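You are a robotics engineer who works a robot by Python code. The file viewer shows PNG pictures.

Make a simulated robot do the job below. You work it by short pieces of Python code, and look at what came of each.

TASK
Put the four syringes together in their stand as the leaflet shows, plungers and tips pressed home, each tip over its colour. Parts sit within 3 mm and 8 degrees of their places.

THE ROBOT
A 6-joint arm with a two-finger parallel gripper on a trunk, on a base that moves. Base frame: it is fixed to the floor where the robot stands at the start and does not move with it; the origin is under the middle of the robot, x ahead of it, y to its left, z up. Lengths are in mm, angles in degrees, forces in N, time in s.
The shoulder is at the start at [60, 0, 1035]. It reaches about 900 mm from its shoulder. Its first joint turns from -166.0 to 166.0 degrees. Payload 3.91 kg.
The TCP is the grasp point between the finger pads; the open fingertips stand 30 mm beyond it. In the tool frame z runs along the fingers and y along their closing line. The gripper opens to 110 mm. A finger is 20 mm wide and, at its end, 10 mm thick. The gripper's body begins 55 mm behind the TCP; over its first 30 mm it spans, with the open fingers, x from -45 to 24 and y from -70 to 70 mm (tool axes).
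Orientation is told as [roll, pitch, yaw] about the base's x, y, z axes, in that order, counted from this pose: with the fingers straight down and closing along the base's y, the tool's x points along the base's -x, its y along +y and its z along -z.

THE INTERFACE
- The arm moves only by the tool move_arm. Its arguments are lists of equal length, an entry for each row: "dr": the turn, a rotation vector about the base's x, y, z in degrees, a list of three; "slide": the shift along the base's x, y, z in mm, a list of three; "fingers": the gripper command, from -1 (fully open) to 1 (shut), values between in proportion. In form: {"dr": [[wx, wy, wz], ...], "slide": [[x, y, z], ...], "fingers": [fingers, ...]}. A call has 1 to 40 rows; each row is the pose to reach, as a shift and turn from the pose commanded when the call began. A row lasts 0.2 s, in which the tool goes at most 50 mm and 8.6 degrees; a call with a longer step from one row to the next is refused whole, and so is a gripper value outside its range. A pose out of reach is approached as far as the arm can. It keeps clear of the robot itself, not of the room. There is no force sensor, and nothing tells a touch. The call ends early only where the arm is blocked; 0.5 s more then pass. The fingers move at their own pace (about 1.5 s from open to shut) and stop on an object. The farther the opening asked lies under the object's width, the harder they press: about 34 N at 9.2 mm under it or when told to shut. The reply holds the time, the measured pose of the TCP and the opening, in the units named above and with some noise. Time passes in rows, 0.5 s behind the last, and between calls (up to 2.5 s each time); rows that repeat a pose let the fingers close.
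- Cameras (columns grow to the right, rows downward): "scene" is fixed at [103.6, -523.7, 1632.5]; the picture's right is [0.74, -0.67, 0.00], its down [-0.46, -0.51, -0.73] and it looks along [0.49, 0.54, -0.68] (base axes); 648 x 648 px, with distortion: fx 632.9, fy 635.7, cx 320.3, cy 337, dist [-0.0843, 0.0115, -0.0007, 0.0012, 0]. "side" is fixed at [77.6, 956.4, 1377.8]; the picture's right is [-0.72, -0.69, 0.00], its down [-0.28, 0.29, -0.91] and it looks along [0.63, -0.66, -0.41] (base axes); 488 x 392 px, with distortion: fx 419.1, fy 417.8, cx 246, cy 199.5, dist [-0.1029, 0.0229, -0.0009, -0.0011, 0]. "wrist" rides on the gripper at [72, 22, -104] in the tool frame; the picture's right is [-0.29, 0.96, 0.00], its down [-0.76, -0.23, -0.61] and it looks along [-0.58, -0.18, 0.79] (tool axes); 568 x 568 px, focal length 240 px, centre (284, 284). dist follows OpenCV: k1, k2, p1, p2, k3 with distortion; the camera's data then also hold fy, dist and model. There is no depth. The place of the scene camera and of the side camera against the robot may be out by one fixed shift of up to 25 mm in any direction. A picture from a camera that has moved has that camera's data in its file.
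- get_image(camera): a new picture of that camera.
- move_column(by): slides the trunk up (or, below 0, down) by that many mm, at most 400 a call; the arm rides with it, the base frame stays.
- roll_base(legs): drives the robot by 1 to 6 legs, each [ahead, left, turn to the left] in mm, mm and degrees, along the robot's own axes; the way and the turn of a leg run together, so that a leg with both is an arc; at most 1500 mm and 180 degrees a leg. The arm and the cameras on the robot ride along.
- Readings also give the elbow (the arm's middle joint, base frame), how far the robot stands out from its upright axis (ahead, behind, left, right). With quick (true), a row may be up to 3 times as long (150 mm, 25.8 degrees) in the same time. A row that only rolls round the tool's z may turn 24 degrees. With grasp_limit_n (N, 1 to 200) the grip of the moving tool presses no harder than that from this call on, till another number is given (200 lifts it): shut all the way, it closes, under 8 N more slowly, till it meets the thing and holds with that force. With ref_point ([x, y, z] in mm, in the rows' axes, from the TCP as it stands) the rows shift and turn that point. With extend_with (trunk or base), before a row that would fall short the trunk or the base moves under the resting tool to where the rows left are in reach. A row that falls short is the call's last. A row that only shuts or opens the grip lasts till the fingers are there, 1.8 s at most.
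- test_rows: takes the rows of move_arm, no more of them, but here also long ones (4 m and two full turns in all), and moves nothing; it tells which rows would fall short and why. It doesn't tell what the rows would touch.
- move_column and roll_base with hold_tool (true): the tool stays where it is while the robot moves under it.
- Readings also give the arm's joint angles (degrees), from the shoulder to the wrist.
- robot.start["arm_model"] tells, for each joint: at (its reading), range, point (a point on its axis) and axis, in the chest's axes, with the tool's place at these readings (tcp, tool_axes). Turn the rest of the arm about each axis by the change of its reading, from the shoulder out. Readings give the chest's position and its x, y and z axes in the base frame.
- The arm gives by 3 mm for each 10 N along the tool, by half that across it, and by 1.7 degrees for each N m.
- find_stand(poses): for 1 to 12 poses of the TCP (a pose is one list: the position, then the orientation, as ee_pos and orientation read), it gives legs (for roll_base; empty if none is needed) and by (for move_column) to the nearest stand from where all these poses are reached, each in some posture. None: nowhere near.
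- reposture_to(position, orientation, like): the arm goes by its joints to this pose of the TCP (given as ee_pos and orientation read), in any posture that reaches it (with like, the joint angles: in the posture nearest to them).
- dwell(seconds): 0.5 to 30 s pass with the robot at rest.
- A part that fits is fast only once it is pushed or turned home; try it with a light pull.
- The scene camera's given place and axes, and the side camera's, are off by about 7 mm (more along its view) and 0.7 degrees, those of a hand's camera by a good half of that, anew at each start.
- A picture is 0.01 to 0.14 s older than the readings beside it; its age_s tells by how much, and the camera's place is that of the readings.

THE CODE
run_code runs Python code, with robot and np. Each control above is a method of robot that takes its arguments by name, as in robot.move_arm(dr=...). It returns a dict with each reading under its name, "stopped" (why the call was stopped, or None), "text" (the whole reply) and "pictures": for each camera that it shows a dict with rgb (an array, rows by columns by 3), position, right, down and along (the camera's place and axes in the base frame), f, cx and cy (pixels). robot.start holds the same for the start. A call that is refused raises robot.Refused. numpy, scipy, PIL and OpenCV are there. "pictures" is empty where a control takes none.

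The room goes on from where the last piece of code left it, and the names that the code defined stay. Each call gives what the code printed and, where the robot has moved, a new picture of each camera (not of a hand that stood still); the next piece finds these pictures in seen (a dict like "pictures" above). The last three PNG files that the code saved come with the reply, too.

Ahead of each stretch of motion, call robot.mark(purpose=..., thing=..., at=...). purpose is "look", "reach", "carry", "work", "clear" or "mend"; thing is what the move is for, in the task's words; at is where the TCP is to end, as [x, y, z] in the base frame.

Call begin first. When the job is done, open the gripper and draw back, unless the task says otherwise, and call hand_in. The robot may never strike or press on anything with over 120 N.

Request:
begin()

```text
The code runs in /workdir/runs/start0.
t: 0.0
ee_pos: [381.0, 83.0, 1091.2]
orientation: [0.0, 0.1, 0.0]
gripper_width: 110.0
joint angles: [-14.4, 6.2, 0.0, 96.5, 0.0, 77.3, 14.4]
elbow: [68.6, 1.7, 1401.1]
trunk travel left (down, up): [-475.0, 115.0]
robot x, y, heading: [0.1, 0.0, -0.1]
stands out: [428.0, 296.0, 296.0, 296.0]
chest position: [0.4, 0.4, 1035.0]
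chest axes: [[1.0, 0.0, -0.0002], [0.0, 1.0, -0.0006], [0.0002, 0.0006, 1.0]]
at 0 s; pictures: scene, wrist, side
```

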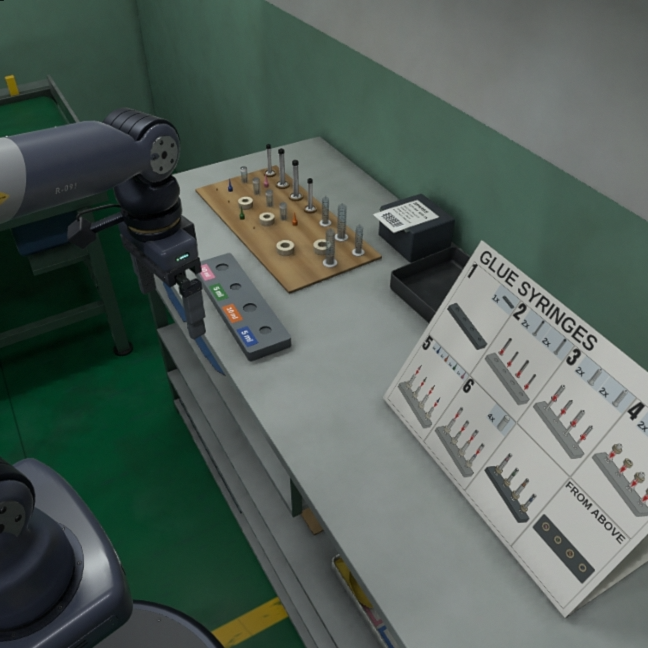

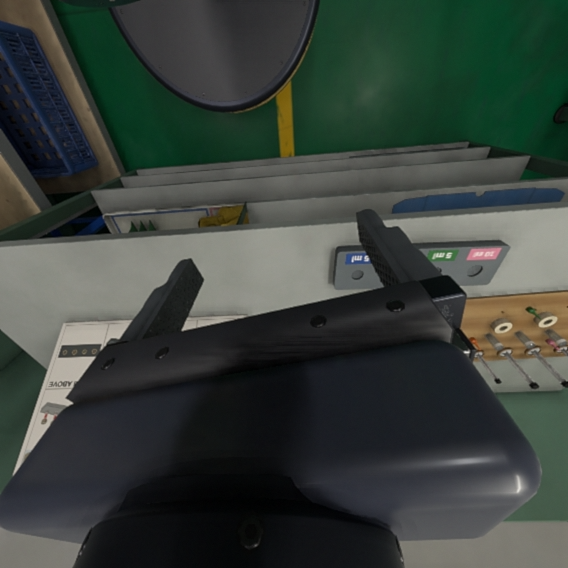

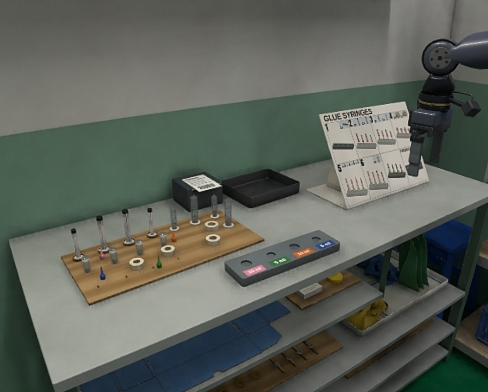

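```python
from PIL import Image
import cv2, json
print(robot.start.keys())
print(robot.start['text'])
print(robot.start['arm_model'])
P=robot.start['pictures']
for k,v in P.items():
    print(k,{a:(b if a!='rgb' else b.shape) for a,b in v.items()})
def crop(p,box,s,name):
    im=Image.fromarray(p['rgb'] if isinstance(p,dict) else p).crop(box)
    im=im.resize((int(im.width*s),int(im.height*s)),Image.LANCZOS); im.save(name)
crop(P['scene'],(370,230,648,630),3.5,'a.png')
crop(P['scene'],(180,125,400,375),5,'b.png')
crop(P['side'],(50,180,350,320),5,'c.png')
```

```text
dict_keys(['stopped', 'text', 't', 'ee_pos', 'orientation', 'gripper_width', 'joint angles', 'elbow', 'trunk travel left (down, up)', 'robot x, y, heading', 'stands out', 'chest position', 'chest axes', 'pictures', 'arm_model'])
t: 0.0
ee_pos: [381.0, 83.0, 1091.2]
orientation: [0.0, 0.1, 0.0]
gripper_width: 110.0
joint angles: [-14.4, 6.2, 0.0, 96.5, 0.0, 77.3, 14.4]
elbow: [68.6, 1.7, 1401.1]
trunk travel left (down, up): [-475.0, 115.0]
robot x, y, heading: [0.1, 0.0, -0.1]
stands out: [428.0, 296.0, 296.0, 296.0]
chest position: [0.4, 0.4, 1035.0]
chest axes: [[1.0, 0.0, -0.0002], [0.0, 1.0, -0.0006], [0.0002, 0.0006, 1.0]]
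{'at': [-14.36, 6.2, 0.0, 96.54, 0.0, 77.26, 14.36], 'range': [[-164.0, 164.0], [-84.0, 118.0], [0.0, 0.0], [2.0, 152.0], [-164.0, 164.0], [-115.0, 115.0], [-172.0, 172.0]], 'point': [[59.8, -0.5, -165.5], [59.8, -0.6, 0.2], [71.2, 2.3, 108.7], [68.9, 1.5, 365.3], [164.1, 25.9, 312.3], [380.0, 81.2, 262.0], [380.0, 81.2, 192.0]], 'axis': [[0.0002, 0.0006, -1.0], [-0.2479, 0.9688, 0.0005], [0.0, 0.0, 0.0], [-0.2479, 0.9688, 0.0005], [0.945, 0.242, -0.2202], [-0.248, 0.9688, 0.0004], [0.0003, 0.0005, -1.0]], 'slides': [False, False, False, False, False, False, False], 'tcp': [380.0, 81.3, 57.0], 'tool_axes': [[-1.0, 0.0001, -0.0003], [0.0001, 1.0, 0.0005], [0.0003, 0.0005, -1.0]]}
scene {'position': array([ 103.6, -523.7, 1632.5]), 'right': array([ 0.7427, -0.6696,  0.    ]), 'down': array([-0.4569, -0.5067, -0.7311]), 'along': array([ 0.4896,  0.543 , -0.6823]), 'f': 632.9, 'cx': 320.3, 'cy': 337.0, 'fy': 635.7, 'dist': array([-0.0843,  0.0115, -0.0007,  0.0012,  0.    ]), 'model': 'radial', 'age_s': 0.043, 'rgb': (648, 648, 3)}
wrist {'position': array([ 309.1,  104.5, 1194.8]), 'right': array([ 2.908e-01,  9.567e-01, -4.000e-04]), 'down': array([ 0.7592, -0.2306,  0.6086]), 'along': array([ 0.5822, -0.1773, -0.7935]), 'f': 240.1, 'cx': 284.0, 'cy': 284.0, 'age_s': 0.035, 'rgb': (568, 568, 3)}
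side {'position': array([  77.6,  956.4, 1377.8]), 'right': array([-0.7218, -0.6921,  0.    ]), 'down': array([-0.2818,  0.2939, -0.9133]), 'along': array([ 0.6322, -0.6592, -0.4072]), 'f': 419.1, 'cx': 246.0, 'cy': 199.5, 'fy': 417.8, 'dist': array([-0.1029,  0.0229, -0.0009, -0.0011,  0.    ]), 'model': 'radial', 'age_s': 0.022, 'rgb': (392, 488, 3)}
at 0 s; pictures: a.png, b.png, c.png
```

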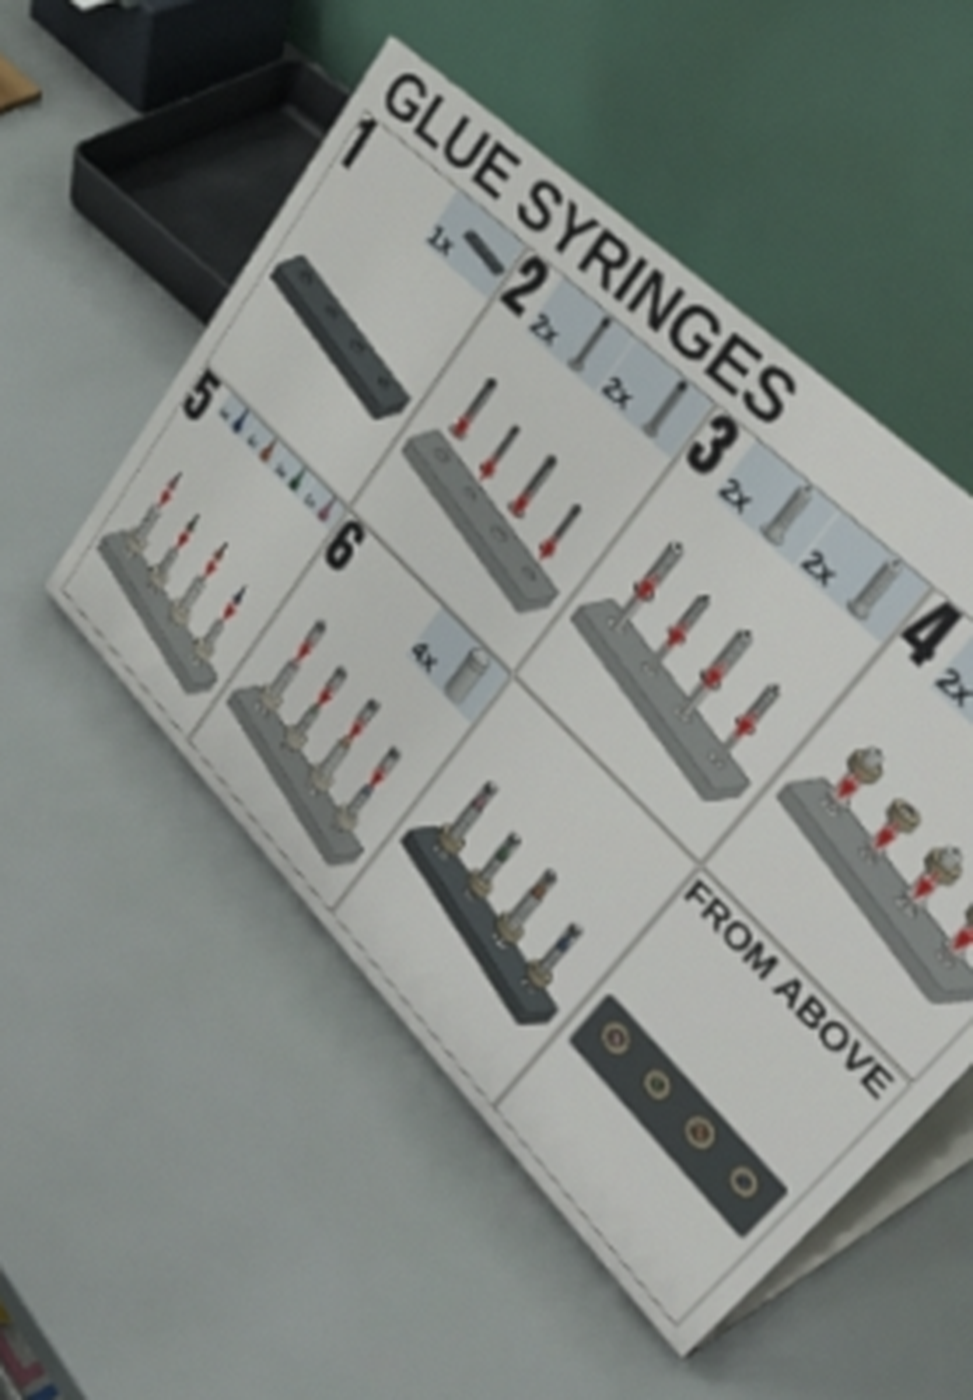

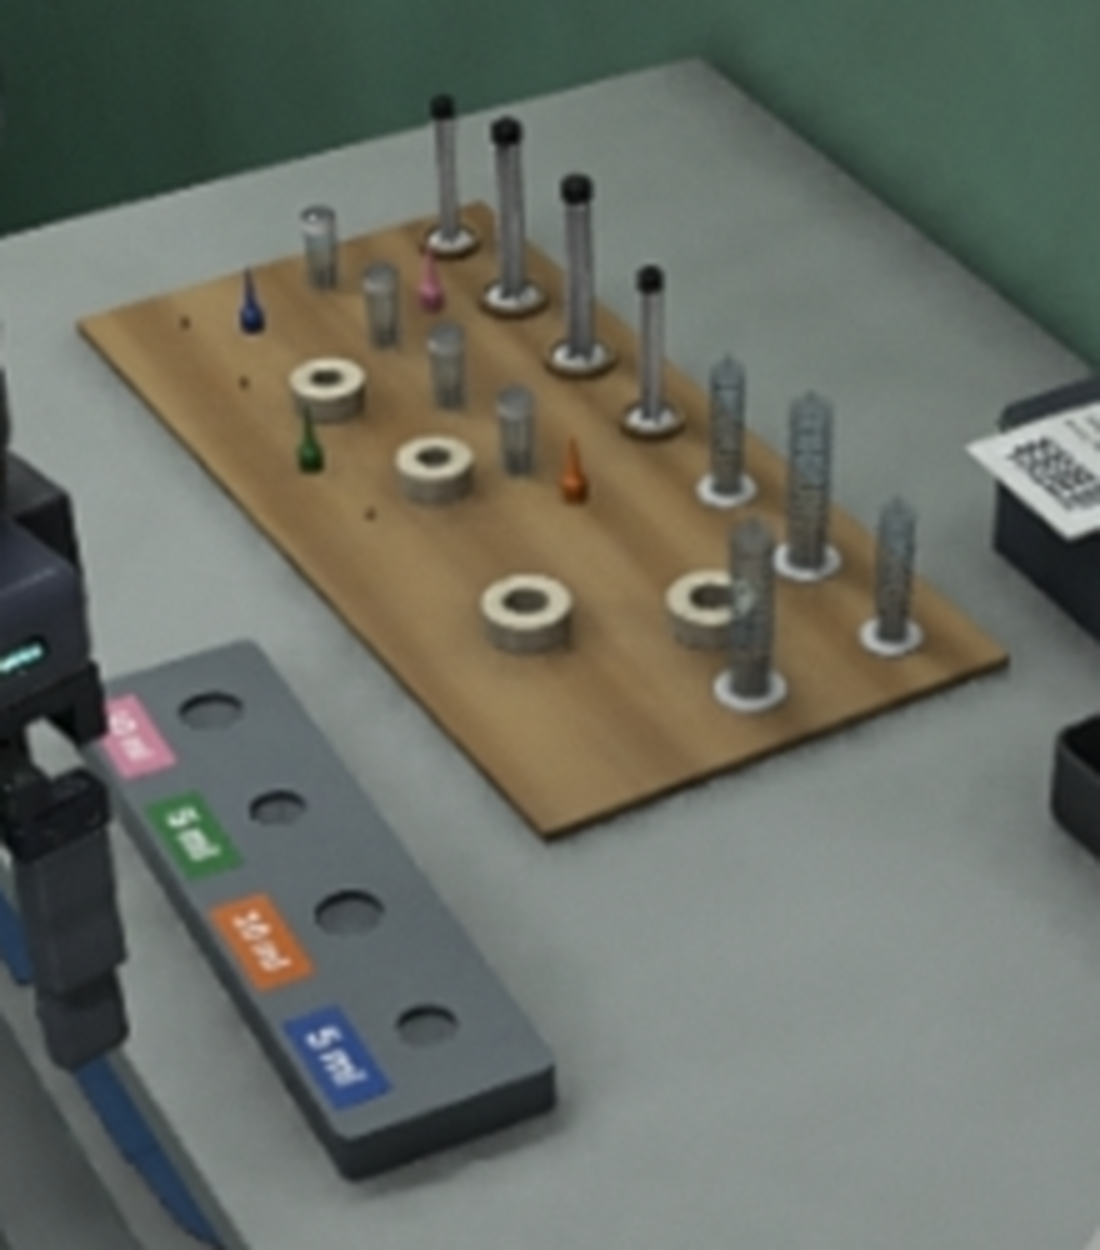

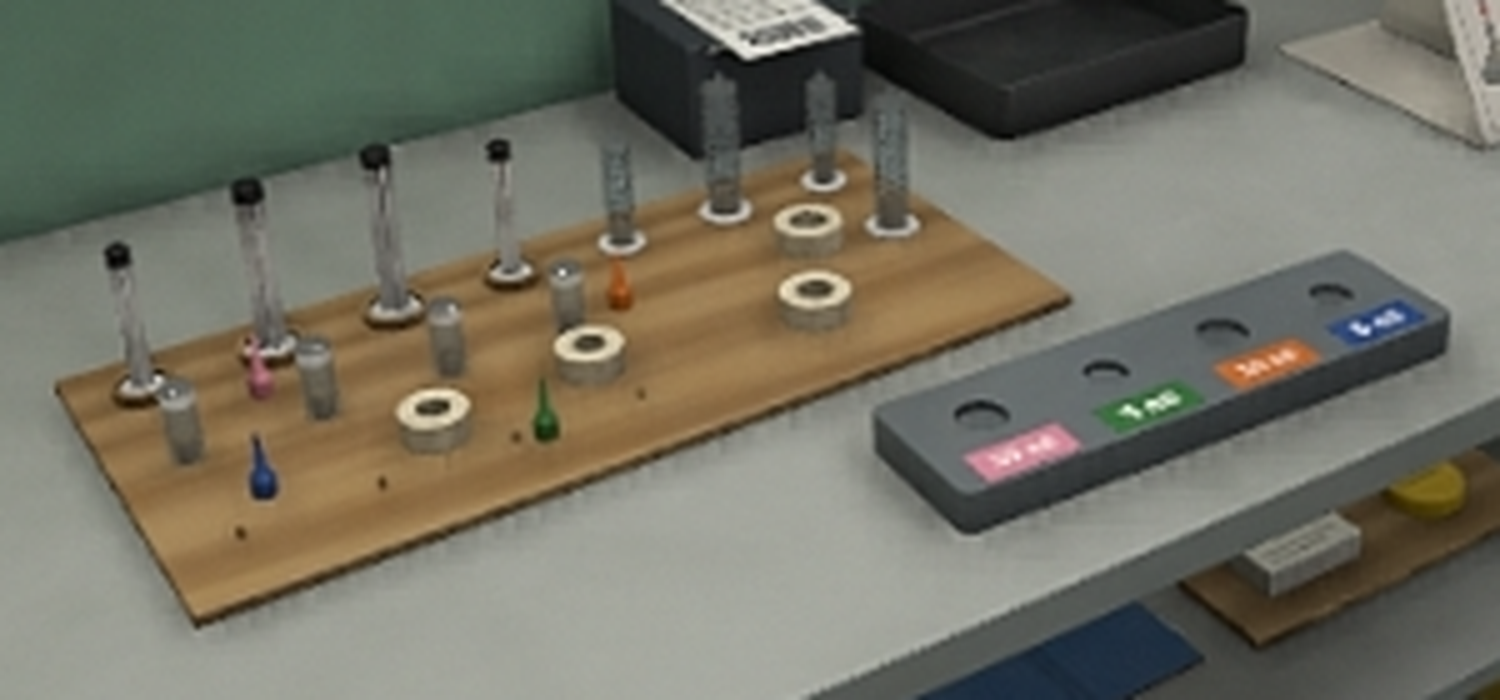

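```python
def avg(cam,n=8):
    ims=[];
    for i in range(n):
        r=robot.get_image(camera=cam); p=r['pictures'][cam]; ims.append(p['rgb'].astype(np.float32))
    q=dict(p); q['rgb']=np.clip(np.mean(ims,0),0,255).astype(np.uint8); q['f32']=np.mean(ims,0); return q
S0=avg('scene',12); D0=avg('side',12); W0=avg('wrist',6)
def KD(p):
    K=np.array([[p['f'],0,p['cx']],[0,p.get('fy',p['f']),p['cy']],[0,0,1.]]); d=np.array(p.get('dist',np.zeros(5)),float); return K,d
def Rm(p): return np.array([p['right'],p['down'],p['along']],float)
def proj(p,X):
    X=np.atleast_2d(np.array(X,float)); K,d=KD(p)
    Xc=(X-p['position'])@Rm(p).T
    uv,_=cv2.projectPoints(Xc,np.zeros(3),np.zeros(3),K,d); return uv.reshape(-1,2)
def ray(p,uv):
    K,d=KD(p); n=cv2.undistortPoints(np.array(uv,float).reshape(-1,1,2),K,d).reshape(-1,2)
    v=np.c_[n,np.ones(len(n))]@Rm(p); return v/np.linalg.norm(v,axis=1,keepdims=True)
def onz(p,uv,z):
    v=ray(p,uv); t=(z-p['position'][2])/v[:,2]; return p['position']+v*t[:,None]
def tri(obs):
    A=np.zeros((3,3));b=np.zeros(3)
    for p,uv in obs:
        v=ray(p,uv)[0]; M=np.eye(3)-np.outer(v,v); A+=M; b+=M@p['position']
    X=np.linalg.solve(A,b)
    return X,[float(np.linalg.norm(np.cross(X-p['position'],ray(p,uv)[0]))) for p,uv in obs]
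src=np.float32([[481.5,240],[383,400],[565,617.5]])
# rectify leaflet: use four grid points
src=np.float32([[370+365/3.5,230+110/3.5],[370+62/3.5,230+590/3.5],[370+678/3.5,230+1325/3.5],[370+912/3.5,230+1080/3.5]])
dst=np.float32([[50,150],[50,950],[1450,950],[1450,550]])
H=cv2.getPerspectiveTransform(src,dst)
Image.fromarray(cv2.warpPerspective(S0['rgb'],H,(1500,1000),flags=cv2.INTER_CUBIC)).save('a.png')
crop(D0,(310,95,440,215),8,'b.png')
crop(W0,(0,300,260,500),5,'c.png')
```

```text
at 0 s; pictures: a.png, b.png, c.png
```

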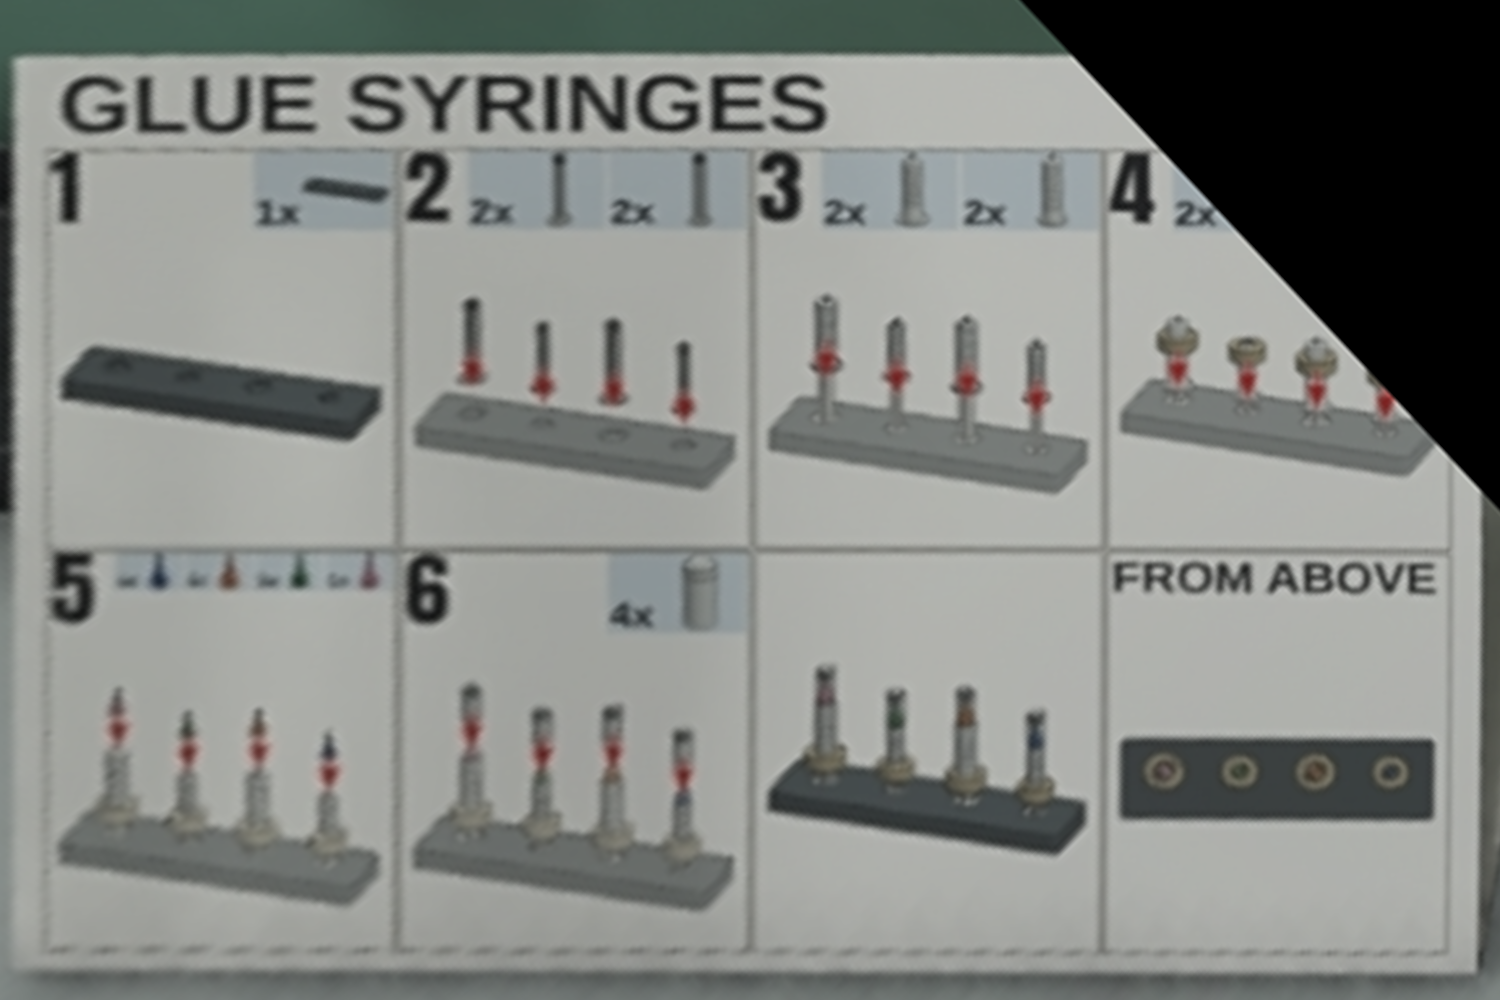

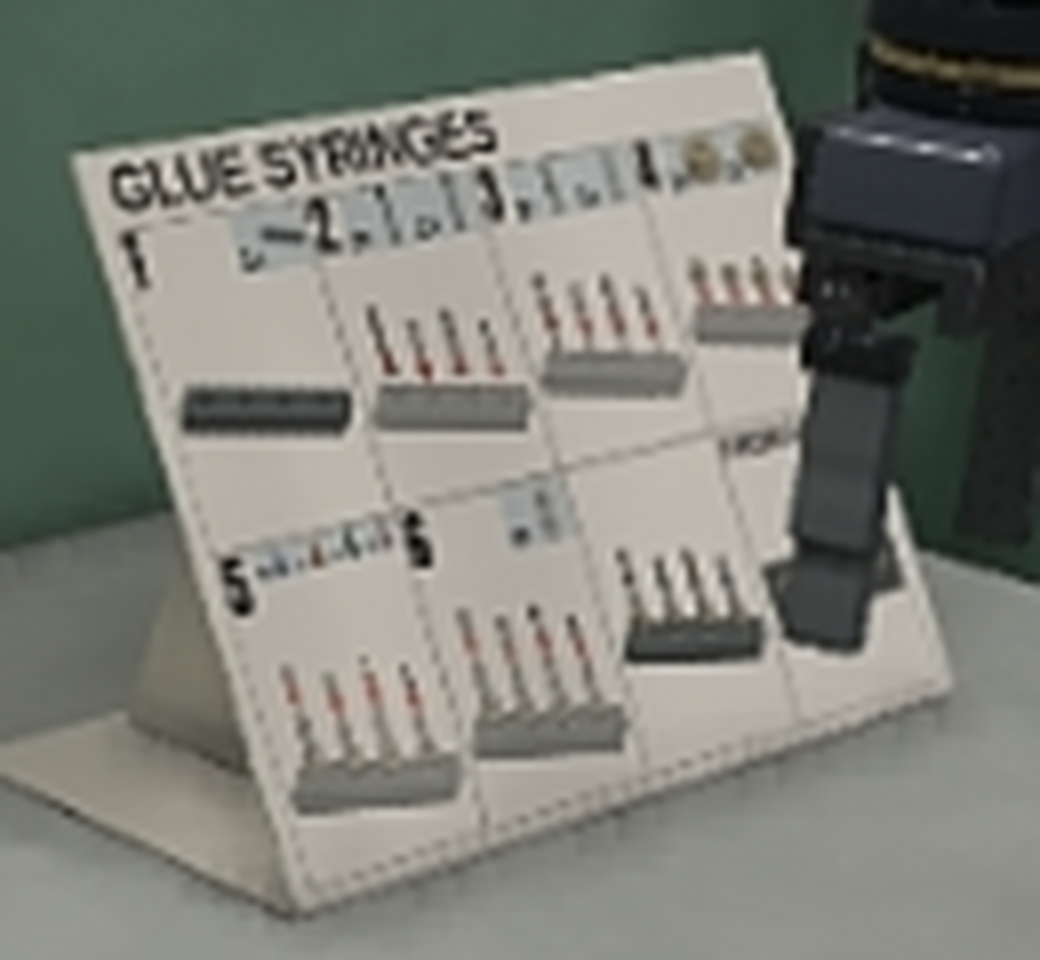

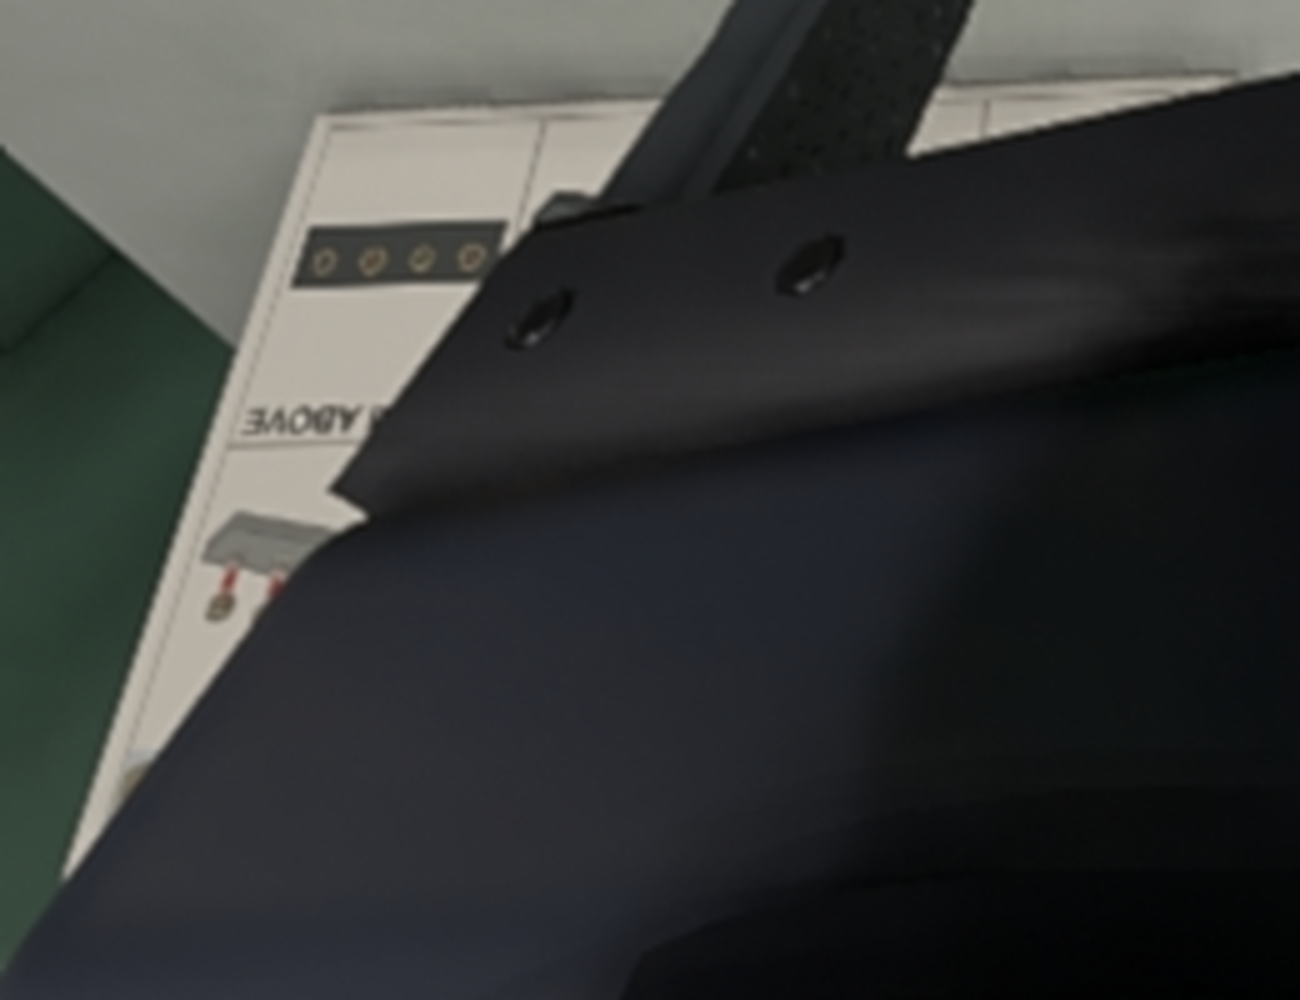

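```python
from PIL import ImageDraw, ImageFont
def gcrop(p,box,s,name,step=10,pts=None,gain=1.0,grid=True):
    rgb=p['rgb'] if isinstance(p,dict) else p
    if gain!=1.0: rgb=np.clip(rgb.astype(float)*gain,0,255).astype(np.uint8)
    im=Image.fromarray(rgb).crop(box); im=im.resize((int(im.width*s),int(im.height*s)),Image.BICUBIC)
    d=ImageDraw.Draw(im)
    # pixel centre u is at (u-box0+0.5)*s
    if grid:
      for u in range(-(-box[0]//step)*step,box[2],step):
        x=(u-box[0]+.5)*s; d.line([(x,0),(x,8)],fill=(255,255,0)); d.text((x+2,8),str(u),fill=(255,255,0))
        for v in range(-(-box[1]//step)*step,box[3],step):
            y=(v-box[1]+.5)*s; d.ellipse([x-1,y-1,x+1,y+1],fill=(0,255,255))
      for v in range(-(-box[1]//step)*step,box[3],step):
        y=(v-box[1]+.5)*s; d.line([(0,y),(8,y)],fill=(255,255,0)); d.text((10,y-5),str(v),fill=(255,255,0))
    if pts is not None:
        for (u,v) in np.array(pts).reshape(-1,2):
            x=(u-box[0]+.5)*s;y=(v-box[1]+.5)*s; d.ellipse([x-1.2,y-1.2,x+1.2,y+1.2],fill=(255,0,0))
    if name: im.save(name)
    return im
gcrop(S0,(190,135,320,240),10,'a.png')
gcrop(S0,(265,190,395,300),10,'b.png')
gcrop(S0,(190,245,300,370),10,'c.png')
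```

```text
at 0 s; pictures: a.png, b.png, c.png
```

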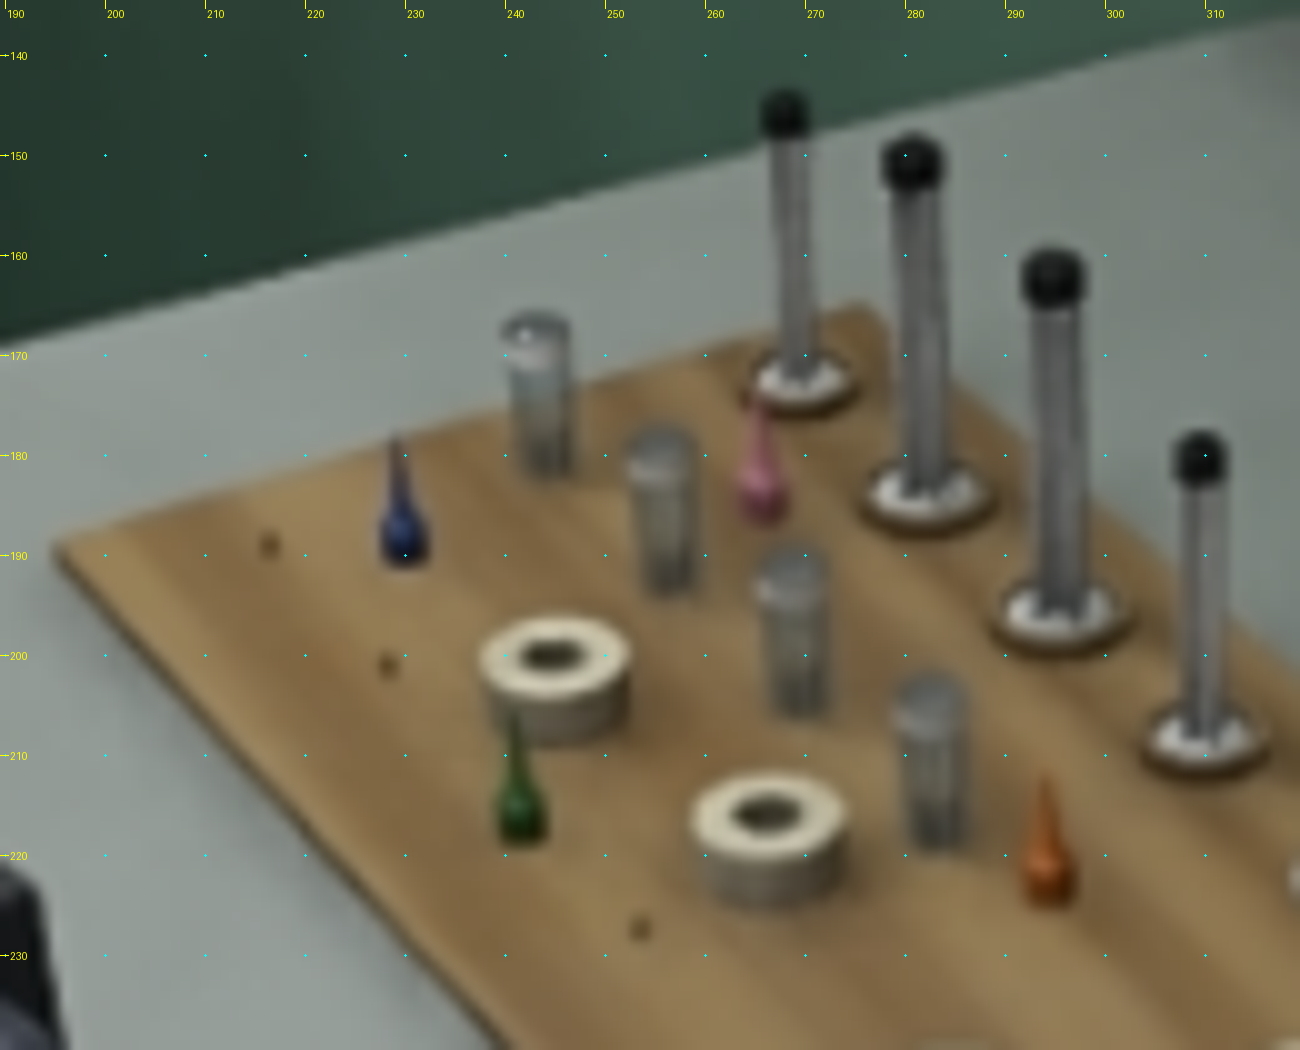

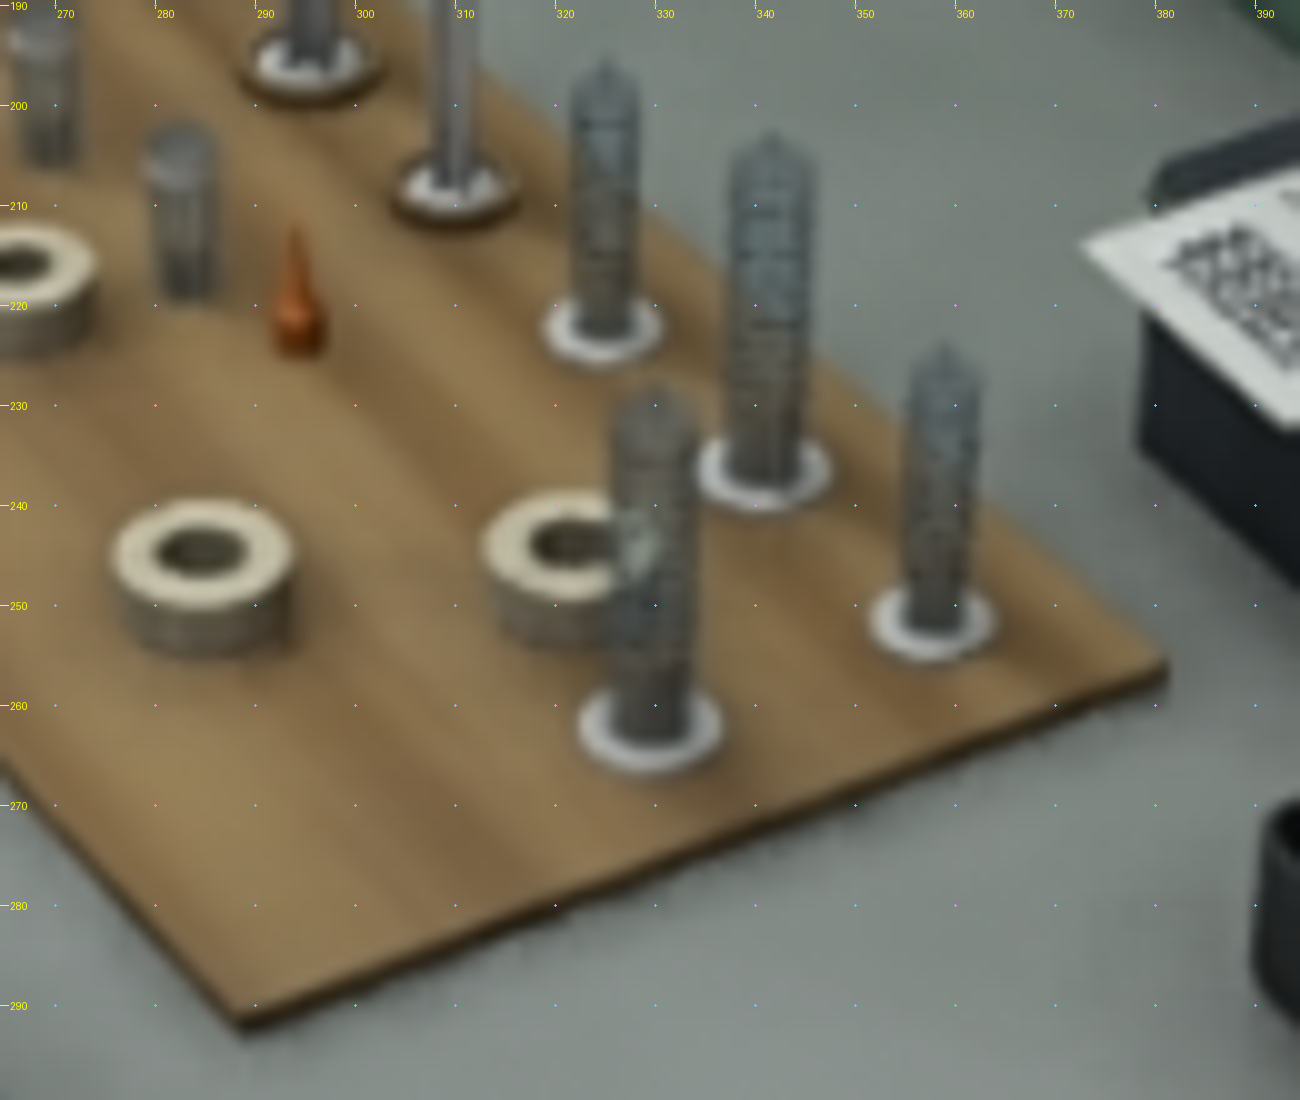

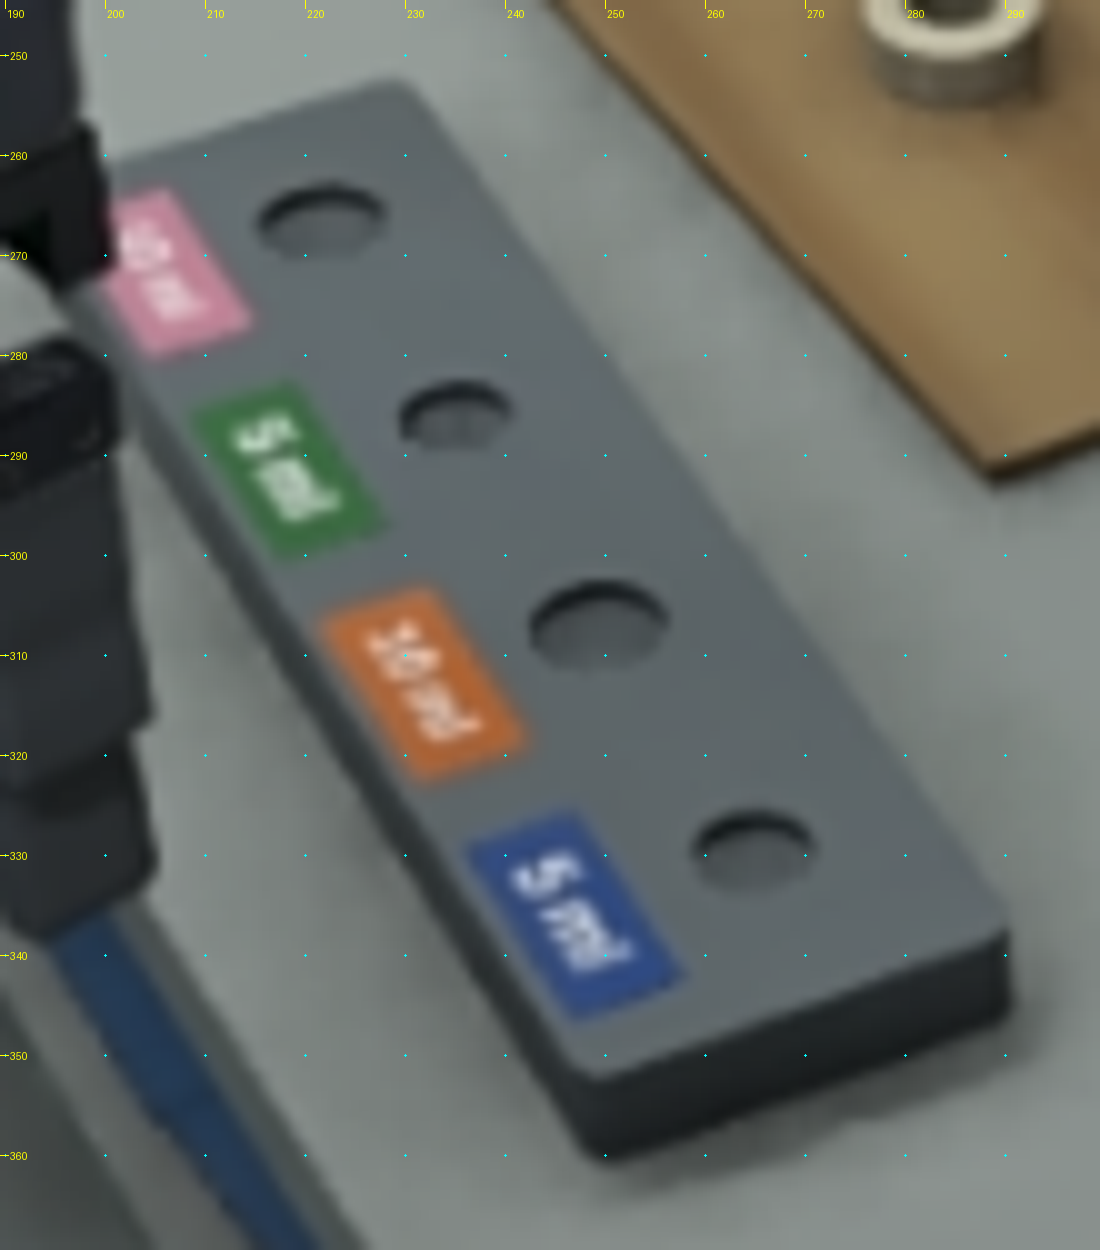

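```python
gcrop(D0,(55,200,185,310),10,'a.png')
gcrop(D0,(140,185,270,275),10,'b.png')
gcrop(D0,(215,220,345,295),10,'c.png')
```

```text
at 0 s; pictures: a.png, b.png, c.png
```

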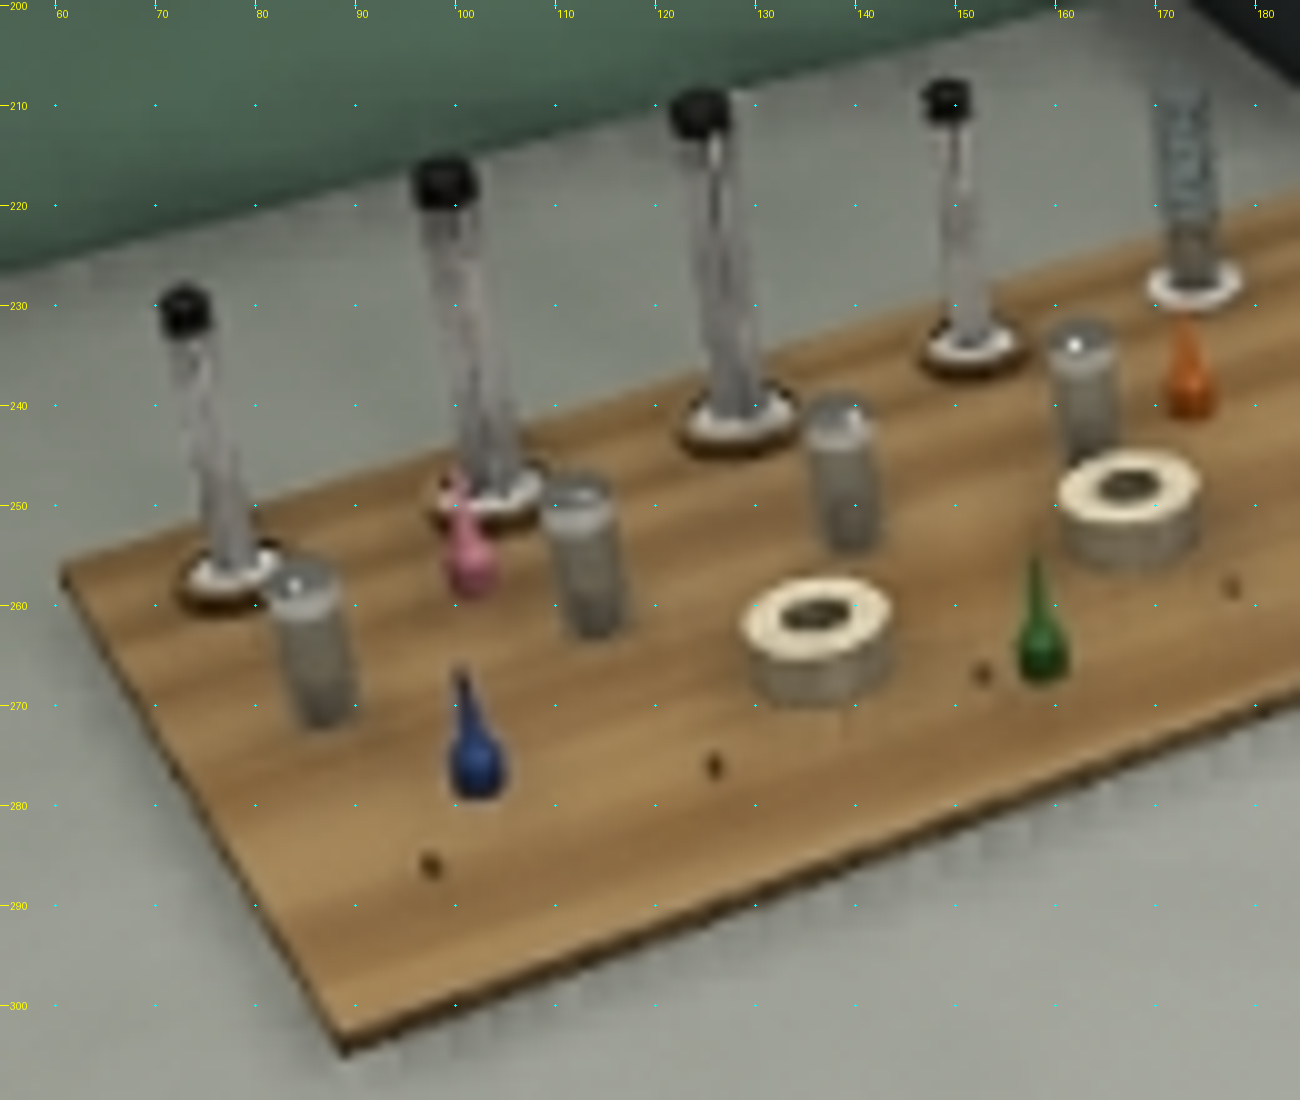

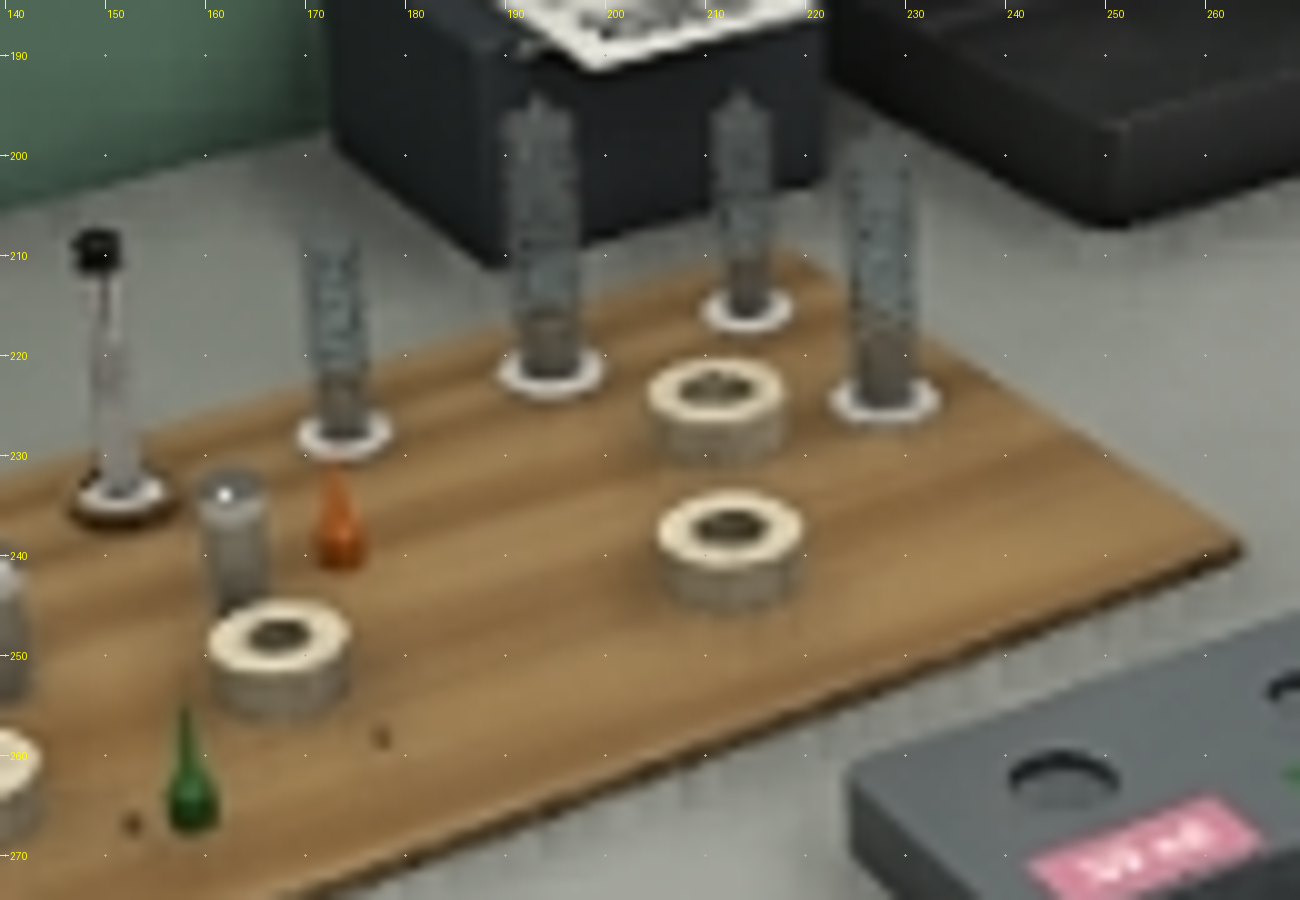

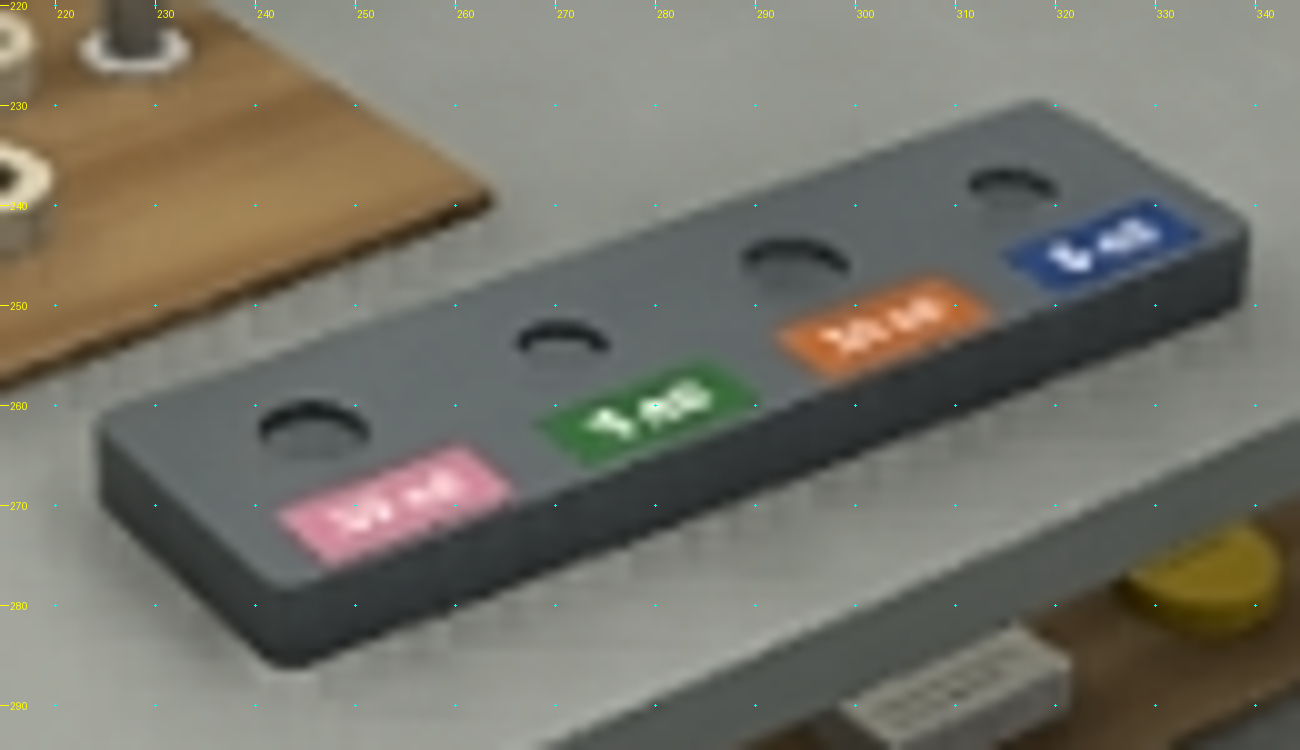

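```python
np.set_printoptions(precision=1,suppress=True,linewidth=150)
OB={
'p1h':((268.0,145.7),(73.0,230.5)),'p1f':((269.5,172.5),(77.7,256.9)),
'p2h':((280.7,150.8),(99,217.7)),'p2f':((282.2,183.8),(103.5,248.7)),
'p3h':((294.8,162.2),(124.6,210.8)),'p3f':((295.5,195.7),(128.5,241)),
'p4h':((309.6,180.3),(149.2,209.6)),'p4f':((309.9,208.2),(151.7,233.8)),
'c1':((243.2,168.0),(84.7,258.2)),'c2':((255.7,179.5),(112.3,249.5)),'c3':((268.7,191.7),(138.3,241.2)),'c4':((282.5,204.5),(162.6,233.8)),
'tb':((229.8,188.5),(102.1,276.3)),'tp':((265.8,184.2),(101.6,256.2)),'tg':((241.6,216.2),(158.7,265)),'to':((294.3,222.3),(173.5,238.8)),
'r1':((245,200),(136.1,261)),'r2':((266.3,215.9),(167.3,248.1)),'r3':((284.7,244.7),(212.5,237.2)),'r4':((321.8,244),(211.1,223.4)),
'd1':((216.4,189.1),(97.6,286.1)),'d2':((228.3,201.1),(125.9,276.1)),'d4':((253.5,227.3),(177.6,258.2)),
'k1':((195,189),(89,303)),'k2':((288.8,291),(263.8,238.5)),
'b1f':((324.8,222.2),(173.9,227.7)),'b2f':((340.8,236.4),(194.6,221.6)),'b3f':((357.6,251.6),(214.2,215.4)),'b4f':((329.5,262.1),(228,224.4)),
'b2t':((341.6,202.8),(193.2,193.8)),'b3t':((358.8,224),(213.6,193.7)),
's1':((221.7,266.7),(245.9,262.6)),'s2':((235.1,286.0),(270.8,254)),'s3':((249.4,307.1),(294,245.9)),'s4':((264.9,329.6),(315.7,238.5)),
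}
M0={}
for k,(a,b) in OB.items():
    X,e=tri([(S0,a),(D0,b)]); M0[k]=X; print(k,X,np.round(e,1))
gcrop(W0,(320,200,568,400),6,'a.png')
gcrop(S0,(100,180,240,350),7,'b.png',gain=1.8)
gcrop(D0,(390,70,488,190),9,'c.png',gain=1.8)
```

```text
p1h [963.6 623.  924. ] [7.1 7.1]
p1f [964.  624.1 851.5] [7. 7.]
p2h [952.  559.1 938.5] [6.8 6.8]
p2f [952.9 560.1 851.5] [6.2 6.2]
p3h [941.  494.8 938.2] [6.4 6.4]
p3f [940.6 495.4 851.9] [5.9 5.9]
p4h [929.8 431.1 923. ] [6. 6.]
p4f [929.7 431.3 851.7] [5.6 5.6]
c1 [893.6 635.7 884.4] [7.4 7.4]
c2 [882.5 571.5 884.2] [6.9 6.9]
c3 [870.9 507.3 884.3] [6.2 6.2]
c4 [859.7 443.9 883.8] [6.1 6.1]
tb [842.3 624.8 853.9] [6.4 6.4]
tp [920.1 582.9 853.6] [6. 6.]
tg [790.8 508.3 853. ] [6. 6.]
to [864.  409.2 853. ] [5.2 5.2]
r1 [828.2 543.9 863.7] [6.3 6.3]
r2 [823.5 458.3 863.4] [5.7 5.7]
r3 [784.2 346.  863. ] [4.8 4.8]
r4 [844.8 296.3 862.2] [4.8 4.8]
d1 [819.3 648.8 851.2] [6.4 6.4]
d2 [808.6 584.8 851. ] [6.1 6.1]
d4 [785.6 457.4 850.7] [5.6 5.6]
k1 [783.2 688.8 848.2] [7. 7.]
k2 [705.2 239.1 845.9] [4.3 4.3]
b1f [917.9 367.2 849.8] [5.4 5.4]
b2f [906.9 303.5 848.9] [5.4 5.4]
b3f [895.5 239.4 848.7] [4.7 4.7]
b4f [825.8 251.6 849.1] [4.7 4.7]
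b2t [906.5 302.8 933.4] [5. 5.]
b3t [895.  239.2 917.2] [4.8 4.8]
s1 [641.  373.3 862.8] [4.6 4.6]
s2 [624.7 305.5 862.2] [4.4 4.4]
s3 [608.2 237.5 861.6] [3.8 3.8]
s4 [591.6 169.7 860.9] [3.7 3.7]
at 0 s; pictures: a.png, b.png, c.png
```

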